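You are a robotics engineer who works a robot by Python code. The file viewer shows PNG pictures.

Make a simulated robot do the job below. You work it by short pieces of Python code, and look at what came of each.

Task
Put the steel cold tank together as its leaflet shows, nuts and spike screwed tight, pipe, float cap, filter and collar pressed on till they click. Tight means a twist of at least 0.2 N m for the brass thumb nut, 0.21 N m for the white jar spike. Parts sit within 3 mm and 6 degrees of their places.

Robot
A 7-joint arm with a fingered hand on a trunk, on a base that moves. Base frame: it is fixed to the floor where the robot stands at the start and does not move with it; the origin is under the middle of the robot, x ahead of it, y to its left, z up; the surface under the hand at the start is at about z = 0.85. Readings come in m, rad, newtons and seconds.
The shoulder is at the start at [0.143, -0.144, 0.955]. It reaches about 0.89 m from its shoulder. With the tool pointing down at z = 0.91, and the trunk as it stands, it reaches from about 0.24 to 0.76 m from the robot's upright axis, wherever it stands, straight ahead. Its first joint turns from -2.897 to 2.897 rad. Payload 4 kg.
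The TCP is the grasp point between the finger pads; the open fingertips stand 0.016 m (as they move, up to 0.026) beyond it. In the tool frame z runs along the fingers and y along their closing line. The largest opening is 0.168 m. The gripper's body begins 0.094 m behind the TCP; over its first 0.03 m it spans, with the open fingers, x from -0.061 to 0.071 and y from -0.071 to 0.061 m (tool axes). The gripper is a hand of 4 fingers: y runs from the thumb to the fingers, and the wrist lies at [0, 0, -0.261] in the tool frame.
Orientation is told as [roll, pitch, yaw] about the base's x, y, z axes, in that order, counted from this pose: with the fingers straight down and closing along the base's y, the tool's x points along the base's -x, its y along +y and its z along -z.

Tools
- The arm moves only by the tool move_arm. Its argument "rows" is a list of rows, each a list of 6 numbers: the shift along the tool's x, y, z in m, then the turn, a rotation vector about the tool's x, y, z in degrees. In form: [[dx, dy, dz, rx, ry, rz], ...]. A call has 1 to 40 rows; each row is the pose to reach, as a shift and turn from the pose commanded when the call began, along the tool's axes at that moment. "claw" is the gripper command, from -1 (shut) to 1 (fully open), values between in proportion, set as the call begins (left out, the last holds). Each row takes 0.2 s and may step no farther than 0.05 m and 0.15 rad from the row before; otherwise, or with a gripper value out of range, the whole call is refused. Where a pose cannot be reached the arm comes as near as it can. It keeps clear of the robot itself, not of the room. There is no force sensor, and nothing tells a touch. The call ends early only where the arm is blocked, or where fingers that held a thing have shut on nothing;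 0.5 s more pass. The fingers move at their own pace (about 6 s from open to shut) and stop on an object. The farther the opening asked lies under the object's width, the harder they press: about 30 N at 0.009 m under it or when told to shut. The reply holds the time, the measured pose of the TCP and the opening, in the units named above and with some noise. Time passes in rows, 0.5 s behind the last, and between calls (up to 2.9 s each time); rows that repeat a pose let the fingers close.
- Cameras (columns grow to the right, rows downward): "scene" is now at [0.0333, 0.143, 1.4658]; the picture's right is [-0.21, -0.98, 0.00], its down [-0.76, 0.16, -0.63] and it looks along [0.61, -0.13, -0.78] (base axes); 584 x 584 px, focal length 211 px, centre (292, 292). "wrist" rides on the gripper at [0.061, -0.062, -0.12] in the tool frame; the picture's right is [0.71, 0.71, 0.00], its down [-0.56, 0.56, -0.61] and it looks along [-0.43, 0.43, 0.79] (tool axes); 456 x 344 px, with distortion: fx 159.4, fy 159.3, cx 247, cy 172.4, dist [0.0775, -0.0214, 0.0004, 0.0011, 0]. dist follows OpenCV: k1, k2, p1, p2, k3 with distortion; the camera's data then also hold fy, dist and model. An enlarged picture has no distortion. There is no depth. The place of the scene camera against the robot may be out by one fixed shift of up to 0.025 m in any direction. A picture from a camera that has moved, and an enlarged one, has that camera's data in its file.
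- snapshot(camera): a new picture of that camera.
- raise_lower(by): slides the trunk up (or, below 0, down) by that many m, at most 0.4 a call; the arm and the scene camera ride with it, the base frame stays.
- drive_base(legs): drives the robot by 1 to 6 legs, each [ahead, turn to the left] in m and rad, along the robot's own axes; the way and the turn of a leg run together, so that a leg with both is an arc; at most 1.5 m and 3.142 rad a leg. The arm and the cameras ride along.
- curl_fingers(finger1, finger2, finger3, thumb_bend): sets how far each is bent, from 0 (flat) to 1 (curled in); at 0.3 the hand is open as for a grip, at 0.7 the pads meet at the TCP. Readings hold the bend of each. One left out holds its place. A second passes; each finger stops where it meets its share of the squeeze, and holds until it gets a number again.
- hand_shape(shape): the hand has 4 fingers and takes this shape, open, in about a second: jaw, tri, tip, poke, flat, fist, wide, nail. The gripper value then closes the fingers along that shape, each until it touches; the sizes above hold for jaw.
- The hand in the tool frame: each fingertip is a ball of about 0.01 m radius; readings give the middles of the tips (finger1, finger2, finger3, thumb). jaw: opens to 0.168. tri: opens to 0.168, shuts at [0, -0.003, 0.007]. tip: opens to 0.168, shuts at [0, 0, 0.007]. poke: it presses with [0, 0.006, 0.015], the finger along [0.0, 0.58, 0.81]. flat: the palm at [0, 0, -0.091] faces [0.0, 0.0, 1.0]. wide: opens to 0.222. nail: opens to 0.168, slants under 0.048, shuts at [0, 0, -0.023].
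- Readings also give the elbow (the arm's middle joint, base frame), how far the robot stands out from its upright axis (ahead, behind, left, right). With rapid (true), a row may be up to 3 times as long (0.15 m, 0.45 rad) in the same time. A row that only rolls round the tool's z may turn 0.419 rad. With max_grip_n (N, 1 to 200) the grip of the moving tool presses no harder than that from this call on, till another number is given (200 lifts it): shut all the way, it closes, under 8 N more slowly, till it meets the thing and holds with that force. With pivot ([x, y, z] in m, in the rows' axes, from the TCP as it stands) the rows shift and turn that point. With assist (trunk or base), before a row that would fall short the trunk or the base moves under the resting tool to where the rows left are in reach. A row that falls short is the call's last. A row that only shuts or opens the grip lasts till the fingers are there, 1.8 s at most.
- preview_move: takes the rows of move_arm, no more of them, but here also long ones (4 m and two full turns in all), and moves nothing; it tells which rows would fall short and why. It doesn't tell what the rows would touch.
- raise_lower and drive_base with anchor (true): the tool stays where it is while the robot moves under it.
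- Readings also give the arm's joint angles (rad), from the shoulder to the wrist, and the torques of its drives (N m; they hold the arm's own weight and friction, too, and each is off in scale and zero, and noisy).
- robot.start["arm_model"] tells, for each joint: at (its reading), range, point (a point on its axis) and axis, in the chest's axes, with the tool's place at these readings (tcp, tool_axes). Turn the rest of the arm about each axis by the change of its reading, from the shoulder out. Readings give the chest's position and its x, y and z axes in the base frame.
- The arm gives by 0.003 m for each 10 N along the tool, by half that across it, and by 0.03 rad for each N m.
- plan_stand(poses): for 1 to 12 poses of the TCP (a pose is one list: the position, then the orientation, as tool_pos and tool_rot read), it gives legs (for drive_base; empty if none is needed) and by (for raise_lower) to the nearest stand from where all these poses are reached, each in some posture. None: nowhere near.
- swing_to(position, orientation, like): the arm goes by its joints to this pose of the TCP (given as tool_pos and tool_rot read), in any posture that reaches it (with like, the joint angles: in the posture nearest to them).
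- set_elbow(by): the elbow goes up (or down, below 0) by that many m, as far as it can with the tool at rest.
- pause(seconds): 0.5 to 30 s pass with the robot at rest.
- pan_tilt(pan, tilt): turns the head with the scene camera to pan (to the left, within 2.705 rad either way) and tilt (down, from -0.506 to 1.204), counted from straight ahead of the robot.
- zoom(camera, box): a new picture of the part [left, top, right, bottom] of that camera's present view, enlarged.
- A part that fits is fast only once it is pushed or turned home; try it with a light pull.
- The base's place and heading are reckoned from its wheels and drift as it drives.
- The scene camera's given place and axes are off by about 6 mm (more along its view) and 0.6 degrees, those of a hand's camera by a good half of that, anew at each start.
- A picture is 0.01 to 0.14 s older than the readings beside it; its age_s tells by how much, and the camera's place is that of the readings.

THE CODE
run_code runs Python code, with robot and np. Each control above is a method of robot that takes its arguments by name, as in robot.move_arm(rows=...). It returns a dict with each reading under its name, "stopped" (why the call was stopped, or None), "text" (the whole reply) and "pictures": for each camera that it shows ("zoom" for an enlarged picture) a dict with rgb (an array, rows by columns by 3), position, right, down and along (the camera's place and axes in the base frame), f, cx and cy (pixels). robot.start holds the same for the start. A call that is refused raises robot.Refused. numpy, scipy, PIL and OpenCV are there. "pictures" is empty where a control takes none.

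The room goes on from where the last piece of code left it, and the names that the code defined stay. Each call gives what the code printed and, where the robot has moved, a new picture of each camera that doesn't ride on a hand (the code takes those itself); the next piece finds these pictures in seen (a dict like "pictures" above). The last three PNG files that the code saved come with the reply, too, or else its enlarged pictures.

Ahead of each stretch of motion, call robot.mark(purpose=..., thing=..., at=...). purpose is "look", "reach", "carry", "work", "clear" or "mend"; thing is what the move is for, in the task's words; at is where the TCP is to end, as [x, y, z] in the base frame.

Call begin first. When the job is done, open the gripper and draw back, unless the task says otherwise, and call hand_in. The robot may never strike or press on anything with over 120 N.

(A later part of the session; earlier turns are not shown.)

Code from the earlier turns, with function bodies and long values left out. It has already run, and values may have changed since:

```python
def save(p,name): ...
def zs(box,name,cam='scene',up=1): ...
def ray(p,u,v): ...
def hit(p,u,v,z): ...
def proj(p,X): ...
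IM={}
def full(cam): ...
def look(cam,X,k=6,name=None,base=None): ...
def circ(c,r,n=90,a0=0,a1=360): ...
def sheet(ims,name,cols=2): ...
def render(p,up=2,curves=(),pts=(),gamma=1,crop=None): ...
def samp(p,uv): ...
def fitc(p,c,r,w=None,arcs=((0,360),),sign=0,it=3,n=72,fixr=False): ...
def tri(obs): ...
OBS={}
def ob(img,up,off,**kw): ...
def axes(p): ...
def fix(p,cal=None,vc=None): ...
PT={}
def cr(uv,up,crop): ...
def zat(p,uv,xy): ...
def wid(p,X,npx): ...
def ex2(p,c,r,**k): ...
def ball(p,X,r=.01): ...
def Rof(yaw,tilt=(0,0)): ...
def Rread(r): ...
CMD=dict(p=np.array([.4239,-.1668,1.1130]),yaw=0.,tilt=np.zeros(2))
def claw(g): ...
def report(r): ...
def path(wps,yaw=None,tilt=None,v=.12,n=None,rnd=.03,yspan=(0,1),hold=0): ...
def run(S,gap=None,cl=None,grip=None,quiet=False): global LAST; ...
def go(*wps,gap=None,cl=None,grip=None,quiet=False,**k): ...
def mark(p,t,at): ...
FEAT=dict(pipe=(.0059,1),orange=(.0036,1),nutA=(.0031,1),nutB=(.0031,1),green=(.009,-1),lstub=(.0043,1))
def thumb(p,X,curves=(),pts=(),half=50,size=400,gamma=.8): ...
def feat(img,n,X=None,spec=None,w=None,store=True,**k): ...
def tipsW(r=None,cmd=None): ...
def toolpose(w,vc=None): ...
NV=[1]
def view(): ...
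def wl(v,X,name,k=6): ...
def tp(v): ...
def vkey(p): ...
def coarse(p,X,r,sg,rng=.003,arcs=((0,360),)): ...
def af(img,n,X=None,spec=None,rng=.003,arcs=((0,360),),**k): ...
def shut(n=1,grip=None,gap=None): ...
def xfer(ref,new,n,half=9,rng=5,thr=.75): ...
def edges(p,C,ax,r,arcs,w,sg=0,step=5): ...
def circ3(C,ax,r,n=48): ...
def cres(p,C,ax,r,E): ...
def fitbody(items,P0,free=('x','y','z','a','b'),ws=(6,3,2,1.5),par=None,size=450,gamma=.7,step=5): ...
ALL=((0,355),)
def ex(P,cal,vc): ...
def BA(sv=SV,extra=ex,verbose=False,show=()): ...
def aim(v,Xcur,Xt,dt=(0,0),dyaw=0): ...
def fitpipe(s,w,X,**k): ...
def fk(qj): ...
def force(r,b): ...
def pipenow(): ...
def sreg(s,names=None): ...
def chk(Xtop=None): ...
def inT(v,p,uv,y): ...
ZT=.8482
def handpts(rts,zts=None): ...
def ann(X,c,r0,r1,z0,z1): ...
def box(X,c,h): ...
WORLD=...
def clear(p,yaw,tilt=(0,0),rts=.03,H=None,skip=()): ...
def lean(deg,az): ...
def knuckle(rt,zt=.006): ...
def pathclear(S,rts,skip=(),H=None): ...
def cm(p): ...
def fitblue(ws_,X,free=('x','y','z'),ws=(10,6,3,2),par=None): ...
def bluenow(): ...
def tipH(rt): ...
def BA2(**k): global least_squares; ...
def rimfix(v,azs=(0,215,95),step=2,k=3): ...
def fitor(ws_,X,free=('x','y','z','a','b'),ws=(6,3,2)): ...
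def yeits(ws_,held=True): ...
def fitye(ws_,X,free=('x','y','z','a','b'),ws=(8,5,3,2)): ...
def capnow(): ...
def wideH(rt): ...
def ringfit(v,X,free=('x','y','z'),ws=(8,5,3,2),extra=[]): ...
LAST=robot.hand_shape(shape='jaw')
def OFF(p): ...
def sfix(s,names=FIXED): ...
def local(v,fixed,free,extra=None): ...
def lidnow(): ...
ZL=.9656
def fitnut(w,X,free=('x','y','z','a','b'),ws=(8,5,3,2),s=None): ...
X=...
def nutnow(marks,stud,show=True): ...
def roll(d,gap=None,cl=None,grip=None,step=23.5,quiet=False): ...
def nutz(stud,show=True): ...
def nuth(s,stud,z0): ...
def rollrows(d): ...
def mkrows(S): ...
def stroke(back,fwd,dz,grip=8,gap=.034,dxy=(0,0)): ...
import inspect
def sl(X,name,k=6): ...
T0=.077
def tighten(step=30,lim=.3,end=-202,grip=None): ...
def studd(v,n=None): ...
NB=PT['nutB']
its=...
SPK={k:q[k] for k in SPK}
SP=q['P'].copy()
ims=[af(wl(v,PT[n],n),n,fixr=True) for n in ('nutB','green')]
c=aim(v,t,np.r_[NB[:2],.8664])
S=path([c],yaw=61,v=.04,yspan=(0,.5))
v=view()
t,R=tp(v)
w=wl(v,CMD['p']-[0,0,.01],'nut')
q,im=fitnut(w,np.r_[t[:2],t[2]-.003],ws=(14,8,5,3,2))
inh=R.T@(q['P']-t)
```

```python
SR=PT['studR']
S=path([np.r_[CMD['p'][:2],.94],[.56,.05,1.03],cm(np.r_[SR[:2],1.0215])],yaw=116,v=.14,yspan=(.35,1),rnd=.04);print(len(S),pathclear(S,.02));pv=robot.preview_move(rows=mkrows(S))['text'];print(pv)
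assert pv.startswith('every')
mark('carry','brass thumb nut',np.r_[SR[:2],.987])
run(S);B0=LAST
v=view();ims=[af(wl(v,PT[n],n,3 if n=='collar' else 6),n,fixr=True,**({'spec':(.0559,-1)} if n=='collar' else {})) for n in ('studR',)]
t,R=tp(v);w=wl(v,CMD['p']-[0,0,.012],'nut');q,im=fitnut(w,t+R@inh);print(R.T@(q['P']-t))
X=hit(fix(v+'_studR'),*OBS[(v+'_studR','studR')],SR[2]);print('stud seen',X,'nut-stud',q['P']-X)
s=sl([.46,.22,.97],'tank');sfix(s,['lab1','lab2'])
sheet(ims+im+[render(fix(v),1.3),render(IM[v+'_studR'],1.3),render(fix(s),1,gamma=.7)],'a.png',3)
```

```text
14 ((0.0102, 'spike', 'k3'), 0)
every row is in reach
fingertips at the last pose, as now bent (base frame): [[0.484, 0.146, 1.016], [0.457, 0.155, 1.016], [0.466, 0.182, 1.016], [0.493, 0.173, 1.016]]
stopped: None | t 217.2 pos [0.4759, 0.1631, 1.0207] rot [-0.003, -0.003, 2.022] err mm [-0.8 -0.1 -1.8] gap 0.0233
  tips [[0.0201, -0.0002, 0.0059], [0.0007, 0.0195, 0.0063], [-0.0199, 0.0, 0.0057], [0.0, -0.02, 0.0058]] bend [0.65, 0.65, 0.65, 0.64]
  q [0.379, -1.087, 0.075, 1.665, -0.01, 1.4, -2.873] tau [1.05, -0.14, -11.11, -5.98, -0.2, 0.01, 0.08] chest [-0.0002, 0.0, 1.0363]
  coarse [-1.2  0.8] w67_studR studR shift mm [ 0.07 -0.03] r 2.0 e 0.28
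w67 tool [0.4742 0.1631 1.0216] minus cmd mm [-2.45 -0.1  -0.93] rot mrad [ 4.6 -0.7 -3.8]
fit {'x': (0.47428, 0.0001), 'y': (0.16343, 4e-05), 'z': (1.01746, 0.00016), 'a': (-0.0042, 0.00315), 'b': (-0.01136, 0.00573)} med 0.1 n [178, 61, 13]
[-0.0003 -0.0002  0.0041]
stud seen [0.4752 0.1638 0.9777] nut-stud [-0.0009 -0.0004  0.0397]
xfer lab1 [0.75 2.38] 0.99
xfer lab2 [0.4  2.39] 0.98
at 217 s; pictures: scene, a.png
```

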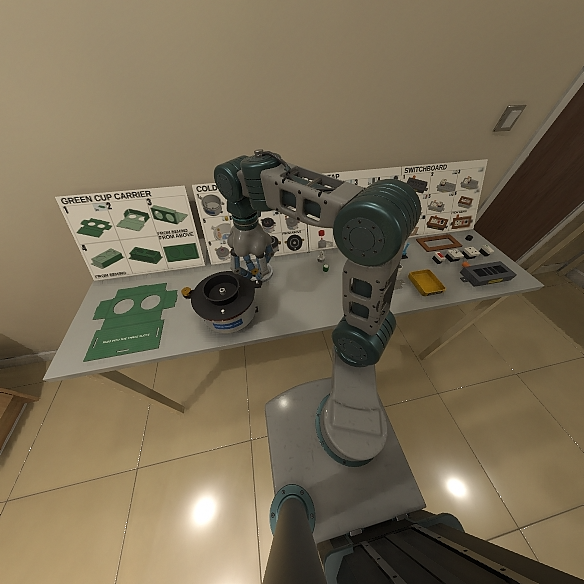

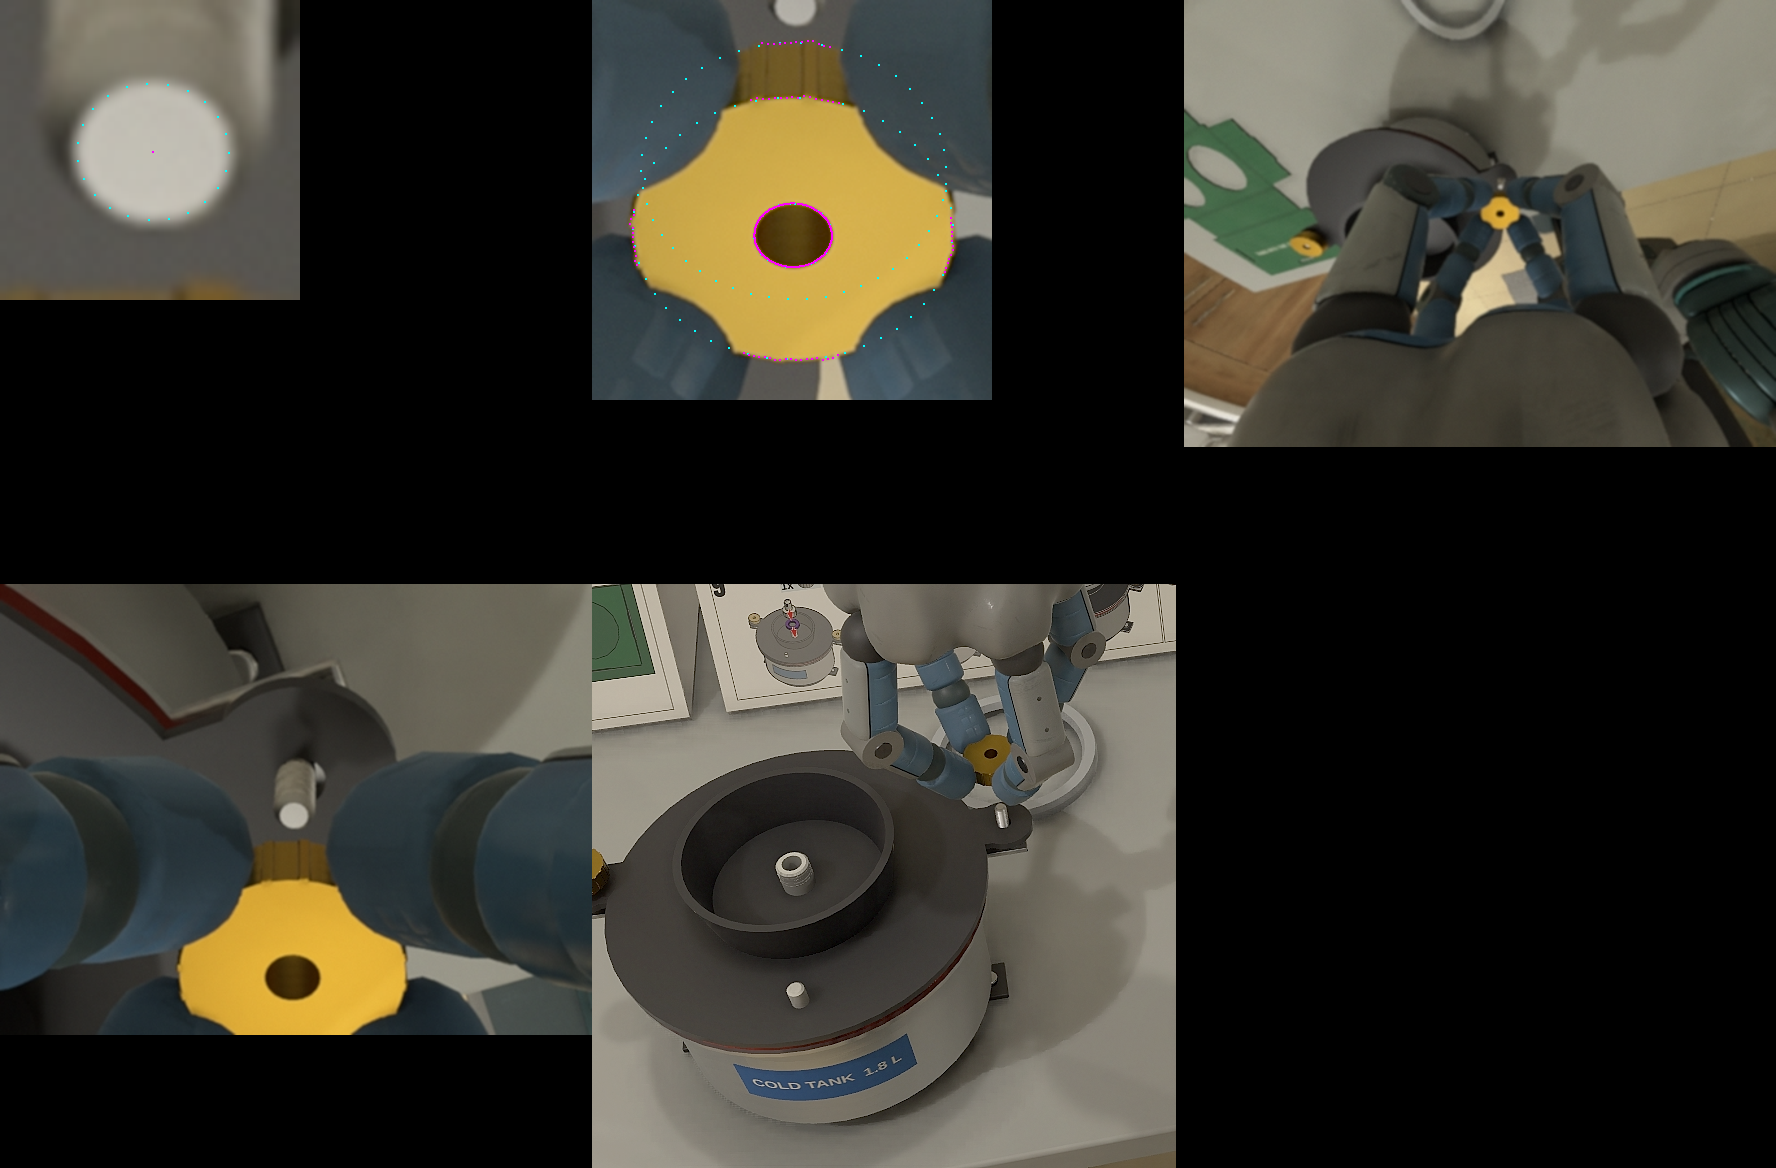

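```python
im1=af(s,'studR',fixr=True,rng=.0015);sreg(s,['studR'])
def nutpos(v,s,w,marks,name):
    t,R=toolpose(v);PT[name]=t+R@inh;FEAT[name]=(.0033,0)
    a=af(w,name,fixr=True,rng=.002);b=af(s,name,spec=(.0033,1),fixr=True,rng=.003)
    local(v,marks,[name]);t,R=tp(v);print('nut',PT[name],'minus stud mm',np.round((PT[name]-SR)*1e3,2),'in hand',R.T@(PT[name]-t));return [a,b]
ims=nutpos(v,s,w,['studR'],'nb1');sheet([im1]+ims,'a.png',3)
```

```text
coarse [-0.1 -0.1] s67_tank studR shift mm [-0.05  0.14] r 2.0 e 0.27
  coarse [-0. -0.] w67_nut nb1 shift mm [0.02 0.  ] r 3.3 e 0.08
  coarse [ 0.6 -0.7] s67_tank nb1 shift mm [0.03 0.19] r 3.3 e 0.1
res [ 0.3 -0.1 -0.3  0.1  0.8  0.   0.9 -0.6 -0.3 -0.4 -0.2  0. ]
w67 tool [0.4752 0.1624 1.0212] minus cmd mm [-1.51 -0.73 -1.31] rot mrad [ 4.2 -0.9 -3.8]
nut [0.4753 0.1628 1.0173] minus stud mm [-0.95 -0.32 39.55] in hand [-0.0002 -0.0003  0.0039]
at 217 s; pictures: a.png
```

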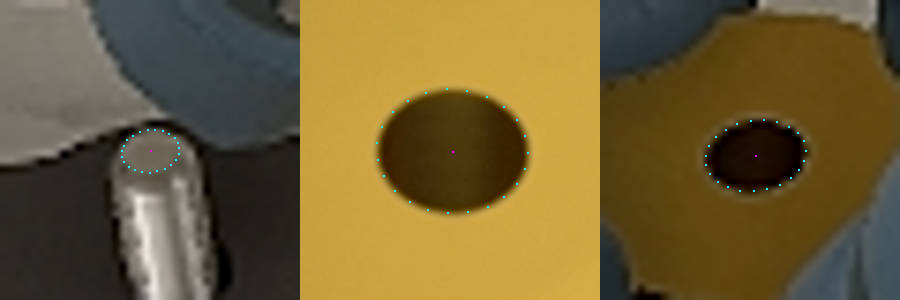

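```python
mark('carry','brass thumb nut',np.r_[SR[:2],.987])
go(CMD['p']+[.0008,.0003,-.0235],v=.04);B0=LAST
v=view();t,R=tp(v);w=wl(v,CMD['p']-[0,0,.012],'nut');s=sl([.46,.22,.97],'tank');sfix(s,['lab1','lab2'])
FEAT['collar']=(.0559,-1)
ims=[af(wl(v,PT[n],n,3),n,fixr=True) for n in ('c1','c2')][:1];OBS.pop((v+'_c2','c2'),None)
ims+=nutpos(v,s,w,['c1'],'nb2')
sheet(ims+[render(IM[w],1.3,gamma=.8),thumb(fix(s),SR,[circ(SR,.002,12)],half=50,size=450,gamma=.7)],'a.png',3)
```

```text
stopped: None | t 218.2 pos [0.4762, 0.1633, 0.9994] rot [-0.001, -0.005, 2.02] err mm [-1.3 -0.2  0.4] gap 0.0233
  tips [[0.0201, -0.0002, 0.0059], [0.0007, 0.0195, 0.0063], [-0.0199, 0.0, 0.0057], [0.0, -0.02, 0.0058]] bend [0.65, 0.65, 0.65, 0.64]
  q [0.393, -1.101, 0.094, 1.724, -0.012, 1.323, -2.869] tau [1.36, -0.36, -11.41, -5.57, -0.15, -0.02, 0.06] chest [-0.0005, 0.0001, 1.0363]
w68 tool [0.4754 0.1626 0.9973] minus cmd mm [-2.12 -0.87 -1.7 ] rot mrad [ 4.   1.  -5.1]
xfer lab1 [1.18 2.15] 0.99
xfer lab2 [0.72 2.14] 0.98
  coarse [1.2 0.1] w68_c1 c1 shift mm [-1.24  0.59] r 32.02 e 0.23
  coarse [ 0.6 -0.3] w68_c2 c2 shift mm [-0.61  0.95] r 32.27 e 0.44
  coarse [-0. -0.] w68_nut nb2 shift mm [0.02 0.01] r 3.3 e 0.21
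  coarse [1.2 0.3] s68_tank nb2 shift mm [ 0.2  -0.13] r 3.3 e 0.12
res [ 0.  -0.1 -0.   0.   0.1  0.   0.1  0.4 -0.4 -0.3  0.  -0. ]
w68 tool [0.4754 0.163  0.9969] minus cmd mm [-2.07 -0.47 -2.08] rot mrad [ 3.6  1.1 -5.2]
nut [0.4762 0.163  0.994 ] minus stud mm [-0.05 -0.03 16.29] in hand [ 0.0003 -0.0008  0.0029]
at 218 s; pictures: scene, a.png
```

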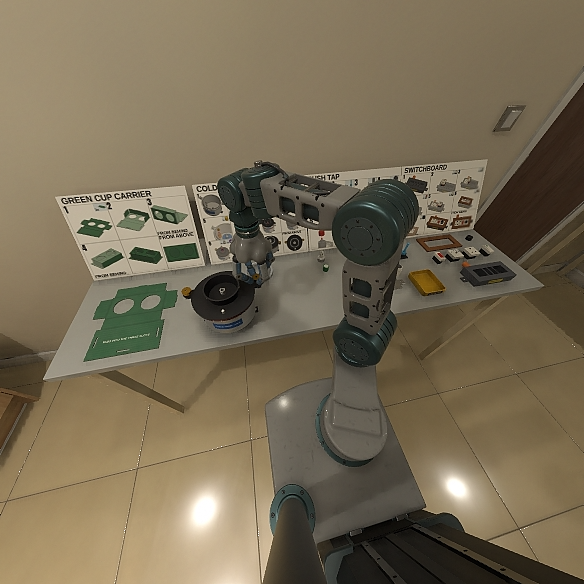

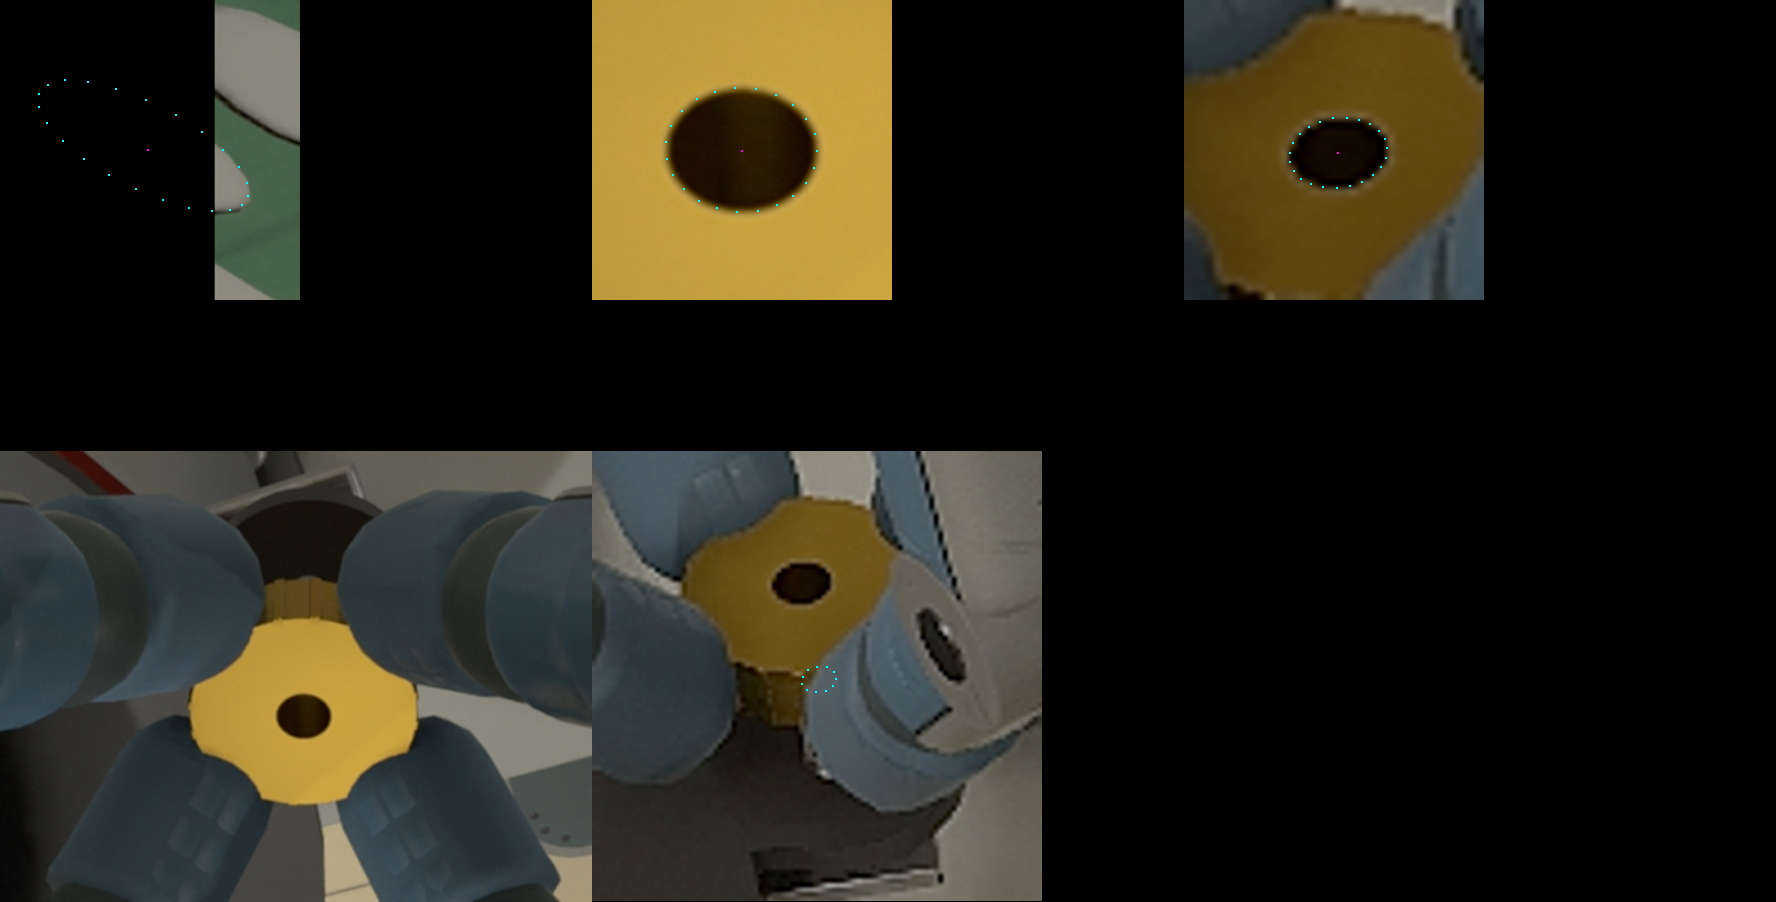

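```python
OBS.pop((v+'_c1','c1'),None)
mark('carry','brass thumb nut',np.r_[SR[:2],.987])
go(CMD['p']+[0,0,-.005],n=2);force(LAST,B0)
v,q=nutz('studR');s='s%d_tank'%NV[0];zn=nuth(s,'studR',.989)
if zn<.9902:
    go(CMD['p']+[0,0,-.0055],n=2);force(LAST,B0)
    v,q=nutz('studR');s='s%d_tank'%NV[0];zn=nuth(s,'studR',.984)
print(LAST["joints allow a turn about the tool's z of"],robot.preview_move(rows=rollrows(-330))['text'])
```

```text
stopped: None | t 218.9 pos [0.4771, 0.1633, 0.9958] rot [-0.003, -0.005, 2.02] err mm [-0.4 -0.2  1.8] gap 0.0233
  tips [[0.0201, -0.0002, 0.0059], [0.0007, 0.0195, 0.0063], [-0.0199, 0.0, 0.0057], [0.0, -0.02, 0.0058]] bend [0.65, 0.65, 0.65, 0.64]
  q [0.394, -1.105, 0.098, 1.733, -0.01, 1.309, -2.869] tau [0.86, -0.3, -11.35, -5.55, -0.14, -0.02, 0.07] chest [-0.0004, 0.0001, 1.0363]
  force by the hand N [-0.   0.1 -0.1] twist 0.01
w69 tool [0.4751 0.1622 0.9938] minus cmd mm [-2.36 -1.3  -0.22] rot mrad [ 3.2 -0.1 -5.9]
fit {'x': (0.47522, 0.00013), 'y': (0.1625, 5e-05), 'z': (0.98975, 0.0002), 'a': (-0.00691, 0.00406), 'b': (-0.01049, 0.00786)} med 0.26 n [178, 61, 10]
in hand [-0.0002 -0.0002  0.004 ] world [ 0.0001  0.0003 -0.004 ] tool minus cmd by nut xy [-1.29 -0.73] nut top by readings 0.9897 0.9918 0.989
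xfer lab1 [1.34 2.3 ] 0.96
xfer lab2 [0.72 2.25] 0.97
fit {'z': (0.99044, 9e-05)} med 0.39 n [72]
nut above seat mm 10.34
[6.109, -0.175] every row is in reach
fingertips at the last pose, as now bent (base frame): [[0.493, 0.153, 0.987], [0.465, 0.148, 0.987], [0.459, 0.175, 0.987], [0.487, 0.181, 0.987]]
at 219 s; pictures: scene, a.png
```

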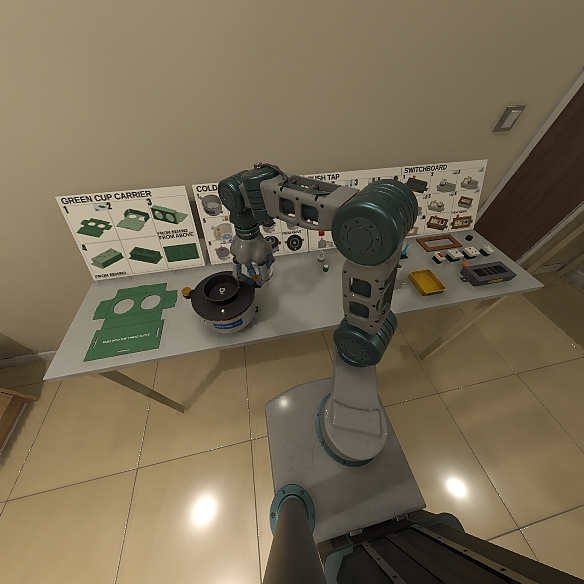

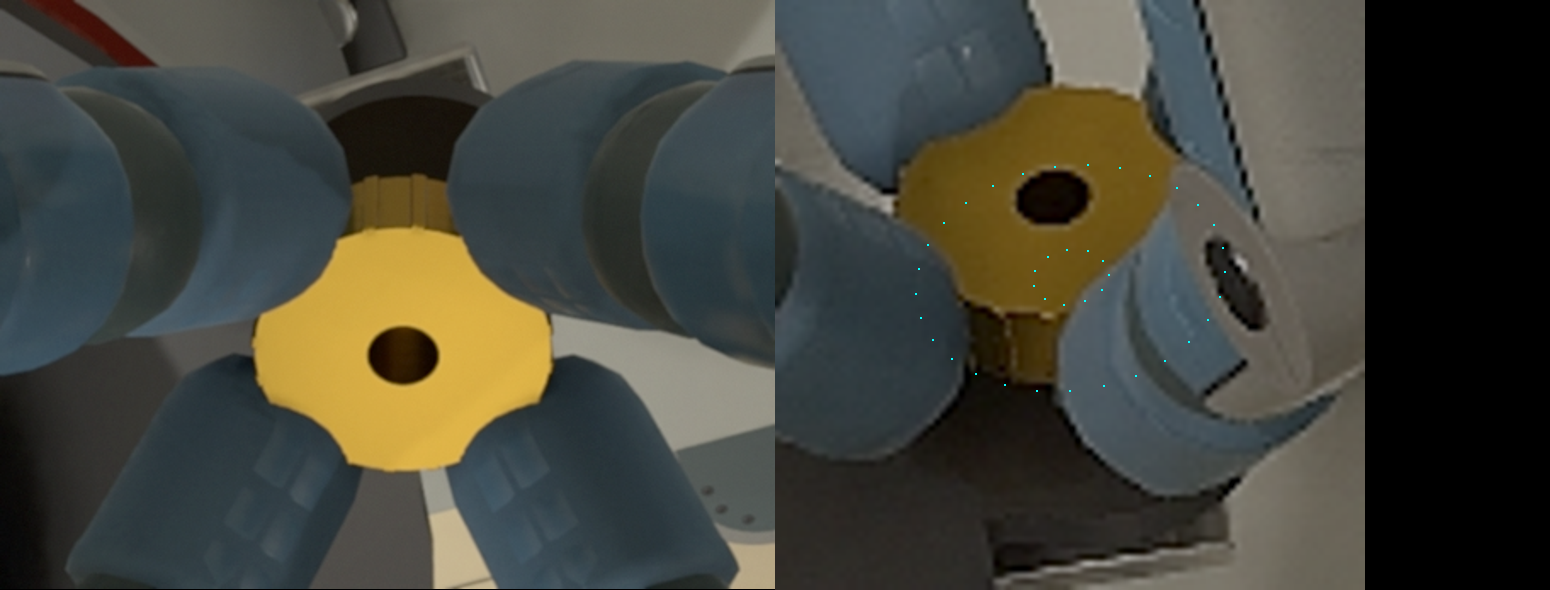

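```python
mark('carry','brass thumb nut',np.r_[SR[:2],.987])
go(np.r_[CMD['p'][:2],.9875],n=3);force(LAST,B0)
v,q=nutz('studR');s='s%d_tank'%NV[0];zn=nuth(s,'studR',.984)
if zn<.9855:
    mark('work','brass thumb nut',CMD['p'])
    roll(-338);force(LAST,B0);print('out of reach' in LAST['text'],LAST["joints allow a turn about the tool's z of"])
    v,q=nutz('studR');s='s%d_tank'%NV[0];zn=nuth(s,'studR',zn-.001)
```

```text
stopped: None | t 219.7 pos [0.4753, 0.1642, 0.9888] rot [-0.003, -0.005, 2.02] err mm [-2.2  0.7  1.3] gap 0.0236
  tips [[0.0201, -0.0002, 0.0059], [0.0007, 0.0195, 0.0063], [-0.0199, 0.0, 0.0057], [0.0, -0.02, 0.0058]] bend [0.65, 0.65, 0.65, 0.64]
  q [0.398, -1.108, 0.103, 1.749, -0.01, 1.288, -2.869] tau [0.91, -0.62, -11.46, -5.44, -0.12, -0.22, 0.06] chest [-0.0006, 0.0, 1.0364]
  force by the hand N [ 0.5  0.6 -0.7] twist 0.0
w70 tool [0.4757 0.1634 0.9873] minus cmd mm [-1.81 -0.06 -0.16] rot mrad [ 2.7  1.9 -5.9]
fit {'x': (0.47585, 0.0001), 'y': (0.16373, 4e-05), 'z': (0.98359, 0.00015), 'a': (-0.00254, 0.00342), 'b': (0.00062, 0.00651)} med 0.22 n [178, 61, 10]
in hand [-0.0002 -0.0003  0.0038] world [ 0.0002  0.0003 -0.0038] tool minus cmd by nut xy [-1.36 -0.72] nut top by readings 0.9836 0.985 0.9827
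xfer lab1 [0.91 2.26] 0.96
xfer lab2 [0.39 2.24] 0.97
fit {'z': (0.98366, 8e-05)} med 0.19 n [72]
nut above seat mm 3.56
stopped: None | t 223.6 pos [0.4757, 0.1643, 0.988] rot [-0.001, 0.0, 2.411] err mm [-1.8  0.8  0.5] gap 0.0241
  tips [[0.0201, -0.0002, 0.0059], [0.0007, 0.0195, 0.0063], [-0.0199, 0.0, 0.0057], [0.0, -0.02, 0.0058]] bend [0.65, 0.65, 0.65, 0.64]
  q [-0.119, -0.405, -0.115, 2.0, 0.002, 1.255, 2.826] tau [1.12, -0.13, -7.71, -5.86, -0.18, 0.06, 0.1] chest [0.0006, 0.0013, 1.037]
  force by the hand N [-0.   0.1 -3.4] twist 0.04
False [0.175, -5.934]
w71 tool [0.475  0.1619 0.9873] minus cmd mm [-2.45 -1.59 -0.17] rot mrad [1.1 1.5 0.3]
fit {'x': (0.47508, 0.00011), 'y': (0.16244, 1e-05), 'z': (0.98366, 0.00016), 'a': (-0.00387, 0.00295), 'b': (-3e-05, 0.00652)} med 0.2 n [178, 61, 11]
in hand [-0.0003 -0.0004  0.0037] world [ 0.      0.0006 -0.0037] tool minus cmd by nut xy [-1.24 -0.95] nut top by readings 0.9837 0.9843 0.9828
xfer lab1 [1.63 3.33] 0.98
xfer lab2 [0.94 3.29] 0.98
fit {'z': (0.98267, 7e-05)} med 0.22 n [72]
nut above seat mm 2.57
at 224 s; pictures: scene, a.png
```

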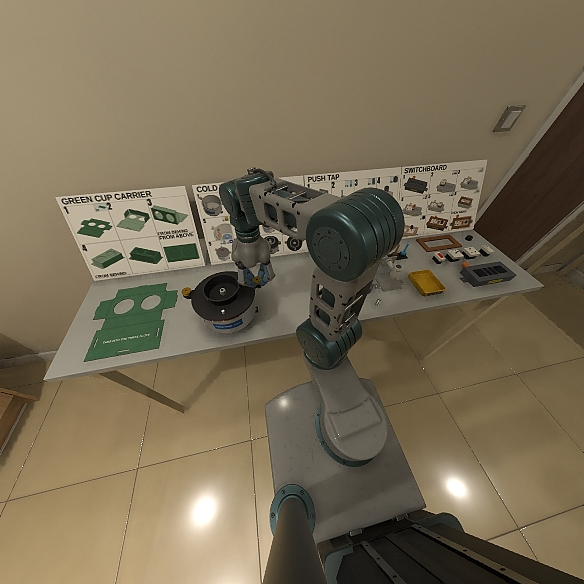

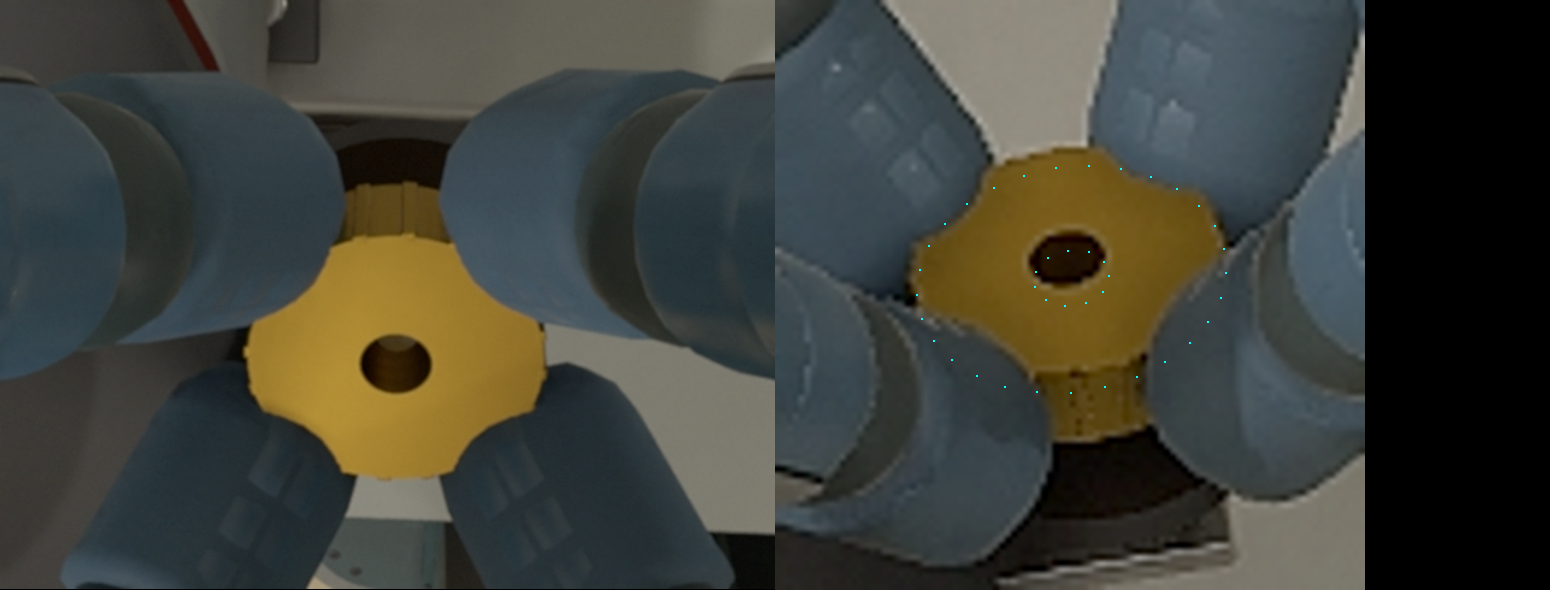

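```python
def studd(v,d0):
    n=v+'_nut';t,R=toolpose(v);q,_=fitnut(n,t+R@inh,ws=(14,8,5,3,2))
    q,im=fitbody([(n,0,.0033,((60,300),),0),(n,'d','rs',((125,235),),0)],q['P'],free=('x','y','d'),par=dict(d=d0,rs=.0021),ws=(6,4,3,2));print('turns left',round((-q['d']-.00178)/.00105,2));return q['d']
d=studd('w70',-.0058);d=studd('w71',-.005)
print(robot.preview_move(rows=rollrows(336))['text'])
mark('work','brass thumb nut',CMD['p']-[0,0,.002])
stroke(336,336,-.002,grip=8);print('out of reach' in LAST['text'])
v,q=nutz('studR');d2=studd(v,d+.001)
if d2>d+.0005 and 'out of reach' not in LAST['text']:
    mark('work','brass thumb nut',CMD['p']-[0,0,.001])
    stroke(336,336,-.001,grip=8);print('out of reach' in LAST['text'])
    v,q=nutz('studR');d=studd(v,d2+.001)
```

```text
fit {'x': (0.47585, 0.0001), 'y': (0.16373, 4e-05), 'z': (0.98359, 0.00015), 'a': (-0.00254, 0.00342), 'b': (0.00062, 0.00651)} med 0.22 n [178, 61, 10]
fit {'x': (0.47587, 2e-05), 'y': (0.16371, 2e-05), 'd': (-0.00776, 9e-05)} med 0.21 n [49, 11]
turns left 5.69
fit {'x': (0.47508, 0.00011), 'y': (0.16244, 1e-05), 'z': (0.98366, 0.00016), 'a': (-0.00387, 0.00295), 'b': (-3e-05, 0.00652)} med 0.2 n [178, 61, 11]
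fit {'x': (0.47509, 2e-05), 'y': (0.16243, 2e-05), 'd': (-0.00513, 5e-05)} med 0.16 n [49, 23]
turns left 3.19
every row is in reach
fingertips at the last pose, as now bent (base frame): [[0.484, 0.146, 0.981], [0.458, 0.156, 0.981], [0.468, 0.183, 0.981], [0.494, 0.172, 0.981]]
wound back [0.408, -1.127, 0.113, 1.745, 0.0, 1.285, -2.843] 0.0356 [0.79, -0.5, -11.93, -5.38, -0.09, -0.03, 0.1]
gripped 0.0255 229.9
stopped: None | t 234.0 pos [0.475, 0.164, 0.9843] rot [-0.007, 0.002, 2.406] err mm [-2.5  0.5 -1.2] gap 0.0256
  tips [[0.0205, -0.0001, 0.0061], [0.0006, 0.0206, 0.0054], [-0.0197, 0.0001, 0.0058], [0.0005, -0.02, 0.0066]] bend [0.65, 0.65, 0.65, 0.64]
  q [-0.108, -0.419, -0.115, 2.009, -0.002, 1.243, 2.833] tau [0.33, -0.62, -9.23, -6.24, -0.12, -0.19, 0.06] chest [0.0005, 0.0015, 1.0368]
False
w72 tool [0.4754 0.1617 0.9843] minus cmd mm [-2.12 -1.73 -1.25] rot mrad [ 4.4 -3.7  0.7]
fit {'x': (0.47555, 9e-05), 'y': (0.16234, 1e-05), 'z': (0.9822, 0.00013), 'a': (-0.00373, 0.00292), 'b': (-0.00709, 0.00727)} med 0.19 n [178, 57, 12]
in hand [-0.0003 -0.0005  0.0021] world [ 0.0002  0.0006 -0.0021] tool minus cmd by nut xy [-1.37 -1.  ] nut top by readings 0.9822 0.9822 0.9824
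xfer lab1 [1.53 2.66] 0.98
xfer lab2 [1.1  2.72] 0.98
fit {'x': (0.47555, 9e-05), 'y': (0.16234, 1e-05), 'z': (0.9822, 0.00013), 'a': (-0.00373, 0.00292), 'b': (-0.00709, 0.00727)} med 0.19 n [178, 57, 12]
fit {'x': (0.47553, 2e-05), 'y': (0.16235, 2e-05), 'd': (-0.0042, 4e-05)} med 0.13 n [49, 23]
turns left 2.31
wound back [0.408, -1.126, 0.117, 1.747, -0.005, 1.283, -2.84] 0.035 [0.21, -0.16, -11.51, -5.72, -0.08, 0.07, 0.11]
gripped 0.0252 241.0
stopped: None | t 244.8 pos [0.4751, 0.1637, 0.9835] rot [0.001, -0.007, 2.407] err mm [-2.4  0.2 -1. ] gap 0.0267
  tips [[0.0198, 0.0005, 0.0064], [0.0006, 0.0201, 0.0061], [-0.0197, -0.0005, 0.0067], [-0.0009, -0.0205, 0.0048]] bend [0.65, 0.65, 0.65, 0.63]
  q [-0.093, -0.433, -0.105, 2.002, -0.019, 1.246, 2.848] tau [-0.45, -0.48, -8.23, -6.51, -0.25, -0.38, 0.13] chest [0.0005, 0.0012, 1.037]
False
w73 tool [0.4762 0.1629 0.9834] minus cmd mm [-1.26 -0.6  -1.11] rot mrad [ 4.7  4.8 -2.6]
fit {'x': (0.47642, 8e-05), 'y': (0.16368, 1e-05), 'z': (0.98114, 0.00012), 'a': (-0.00559, 0.00251), 'b': (0.00105, 0.0065)} med 0.19 n [177, 60, 13]
in hand [-0.0004 -0.0007  0.0023] world [ 0.0002  0.0008 -0.0023] tool minus cmd by nut xy [-1.38 -1.22] nut top by readings 0.9811 0.9812 0.9812
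xfer lab1 [1.51 3.32] 0.97
xfer lab2 [0.79 3.27] 0.98
fit {'x': (0.47642, 8e-05), 'y': (0.16368, 1e-05), 'z': (0.98114, 0.00012), 'a': (-0.00559, 0.00251), 'b': (0.00105, 0.0065)} med 0.19 n [177, 60, 13]
fit {'x': (0.47641, 2e-05), 'y': (0.16367, 2e-05), 'd': (-0.00321, 4e-05)} med 0.12 n [49, 23]
turns left 1.36
at 245 s; pictures: scene, a.png
```

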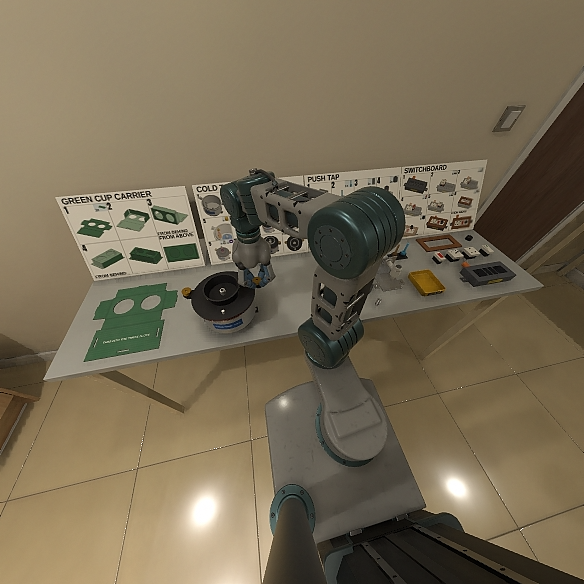

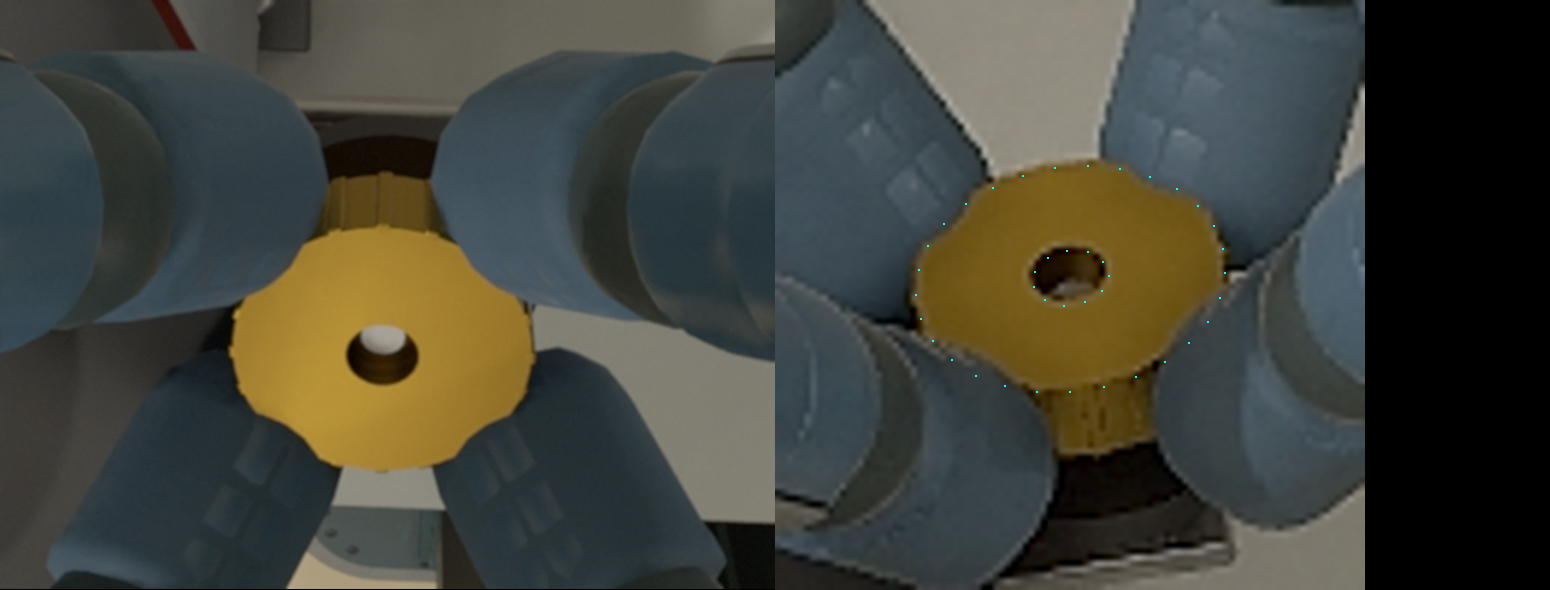

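```python
mark('work','brass thumb nut',CMD['p'])
stroke(336,336,0,grip=8,dxy=(-.0006,0));print('out of reach' in LAST['text'])
v,q=nutz('studR');d=studd(v,d+.001)
left=(-d-.00178)/.00105*360;print(left)
if 'out of reach' not in LAST['text'] and 60<left<220:
    stroke(round(left+110),round(left-10),0,grip=20)
    tighten(step=30,lim=.25,end=-223)
    v,q=nutz('studR');d=studd(v,-.0018)
```

```text
wound back [0.415, -1.133, 0.12, 1.742, -0.005, 1.283, -2.841] 0.0345 [0.03, -0.08, -10.97, -5.6, -0.28, 0.09, 0.05]
gripped 0.0238 251.6
stopped: None | t 255.5 pos [0.4752, 0.1644, 0.984] rot [0.002, -0.001, 2.403] err mm [-1.7  0.9 -0.5] gap 0.0237
  tips [[0.0211, -0.0003, 0.0071], [-0.0005, 0.0208, 0.0071], [-0.0204, -0.0004, 0.006], [0.0005, -0.0192, 0.0059]] bend [0.64, 0.65, 0.65, 0.64]
  q [-0.089, -0.45, -0.101, 1.997, -0.002, 1.248, 2.847] tau [0.64, -0.24, -7.74, -5.39, 0.0, 0.09, 0.09] chest [-0.0001, 0.0014, 1.0374]
False
w74 tool [0.4759 0.1632 0.9833] minus cmd mm [-1.03 -0.24 -1.19] rot mrad [-1.4  1.1 -3.6]
fit {'x': (0.47598, 0.0001), 'y': (0.16334, 1e-05), 'z': (0.97968, 0.00014), 'a': (-0.00834, 0.00302), 'b': (0.00365, 0.0067)} med 0.17 n [171, 61, 13]
in hand [ 0.     -0.0002  0.0036] world [ 0.0001  0.0001 -0.0036] tool minus cmd by nut xy [-0.71 -0.52] nut top by readings 0.9797 0.9804 0.9799
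xfer lab1 [1.72 3.23] 0.95
xfer lab2 [1.09 2.76] 0.97
fit {'x': (0.47598, 0.0001), 'y': (0.16334, 1e-05), 'z': (0.97968, 0.00014), 'a': (-0.00834, 0.00302), 'b': (0.00365, 0.0067)} med 0.17 n [171, 61, 13]
fit {'x': (0.47599, 2e-05), 'y': (0.16334, 2e-05), 'd': (-0.00224, 4e-05)} med 0.08 n [49, 23]
turns left 0.44
158.68600892523688
wound back [0.358, -1.066, 0.086, 1.787, 0.007, 1.269, -1.689] 0.0353 [1.19, -0.55, -11.08, -5.27, -0.1, 0.05, 0.05]
gripped 0.0242 261.0
stopped: None | t 263.2 pos [0.4768, 0.164, 0.9838] rot [0.001, -0.004, -1.784] err mm [-0.1  0.5 -0.7] gap 0.0242
  tips [[0.0188, -0.0003, 0.0061], [0.0, 0.0182, 0.0065], [-0.0192, -0.0004, 0.0064], [0.0002, -0.0184, 0.0048]] bend [0.66, 0.66, 0.66, 0.64]
  q [0.159, -0.81, -0.014, 1.904, 0.007, 1.251, 0.857] tau [0.14, -0.43, -9.82, -5.48, -0.21, 0.14, 0.16] chest [0.0, 0.0013, 1.0373]
yaw -132 twist 0.13 tau5 -0.05 lag deg 0.45 gap 0.0242 z 0.9838
yaw -162 twist 0.27 tau5 0.13 lag deg 0.25 gap 0.0242 z 0.9838
w75 tool [0.477  0.1618 0.9838] minus cmd mm [ 0.1  -1.67 -0.72] rot mrad [-3.3  0.6  5.7]
fit {'x': (0.47656, 8e-05), 'y': (0.16218, 0.00015), 'z': (0.98018, 0.00024), 'a': (0.00124, 0.0069), 'b': (-0.00685, 0.00512)} med 0.1 n [165, 55, 10]
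in hand [-0.0003 -0.0005  0.0036] world [-0.0004  0.0004 -0.0036] tool minus cmd by nut xy [-0.16 -0.78] nut top by readings 0.9802 0.9802 0.9799
xfer lab1 [1.39 2.69] 0.98
xfer lab2 [0.97 2.73] 0.98
fit {'x': (0.47656, 8e-05), 'y': (0.16218, 0.00015), 'z': (0.98018, 0.00024), 'a': (0.00124, 0.0069), 'b': (-0.00685, 0.00512)} med 0.1 n [165, 55, 10]
fit {'x': (0.47656, 1e-05), 'y': (0.16219, 2e-05), 'd': (-0.00182, 4e-05)} med 0.05 n [49, 23]
turns left 0.04
at 265 s; pictures: scene, a.png
```

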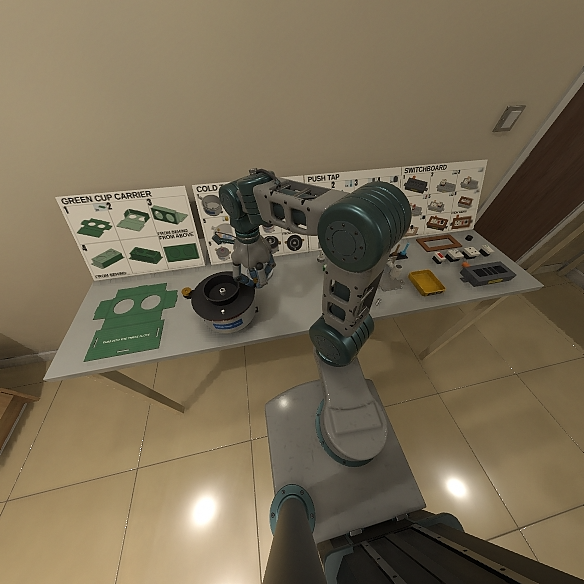

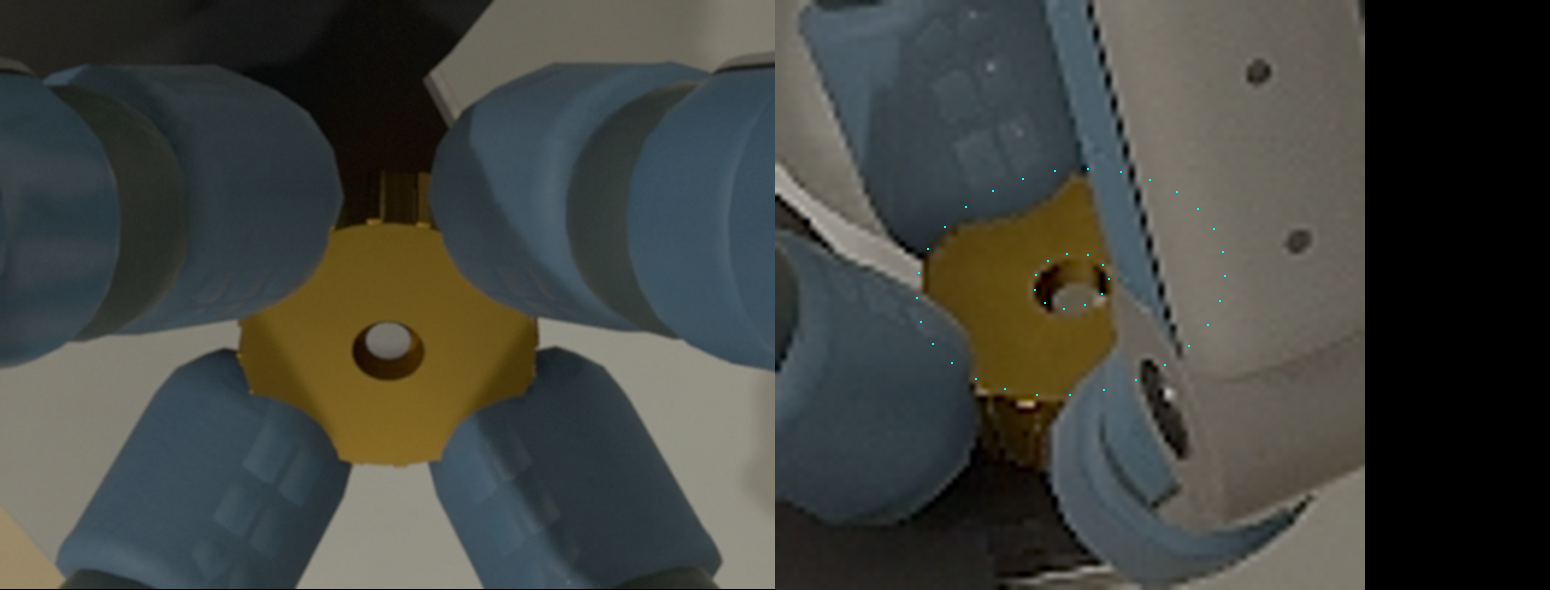

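```python
mark('work','brass thumb nut',CMD['p'])
r=roll(-15,step=8);print('twist',r['joint torques'][6]-T0,np.degrees(r['tool_rot'][2])-CMD['yaw'])
v,q=nutz('studR');studd(v,-.0018)
sheet([render(IM['w75_nut'],2,gamma=.6),render(IM[v+'_nut'],2,gamma=.6)],'a.png')
```

```text
stopped: None | t 266.1 pos [0.4767, 0.1641, 0.9838] rot [0.001, -0.002, -3.08] err mm [-0.2  0.6 -0.7] gap 0.0242
  tips [[0.0206, 0.0003, 0.0066], [0.0, 0.0182, 0.0065], [-0.0192, -0.0004, 0.0064], [0.0002, -0.0184, 0.0048]] bend [0.66, 0.65, 0.66, 0.64]
  q [0.031, -0.627, -0.065, 1.958, 0.0, 1.25, 2.105] tau [1.16, -0.03, -10.4, -6.22, -0.02, -0.16, 0.35] chest [0.0001, 0.0014, 1.0373]
twist 0.27299999999999996 0.5289990997064535
w76 tool [0.476  0.1615 0.9835] minus cmd mm [-0.91 -1.98 -0.98] rot mrad [-2.2  2.9  7.2]
fit {'x': (0.47579, 8e-05), 'y': (0.16197, 8e-05), 'z': (0.97999, 0.00017), 'a': (-0.00467, 0.0052), 'b': (-0.01041, 0.00553)} med 0.12 n [166, 56, 11]
in hand [-0.0002 -0.0005  0.0035] world [-0.0002  0.0005 -0.0035] tool minus cmd by nut xy [-0.41 -0.88] nut top by readings 0.98 0.9803 0.98
xfer lab1 [1.69 3.29] 0.97
xfer lab2 [1.09 3.23] 0.97
fit {'x': (0.47579, 8e-05), 'y': (0.16197, 8e-05), 'z': (0.97999, 0.00017), 'a': (-0.00467, 0.0052), 'b': (-0.01041, 0.00553)} med 0.12 n [166, 56, 11]
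fit {'x': (0.4758, 2e-05), 'y': (0.16199, 2e-05), 'd': (-0.00182, 4e-05)} med 0.07 n [49, 23]
turns left 0.04
at 266 s; pictures: scene, a.png
```

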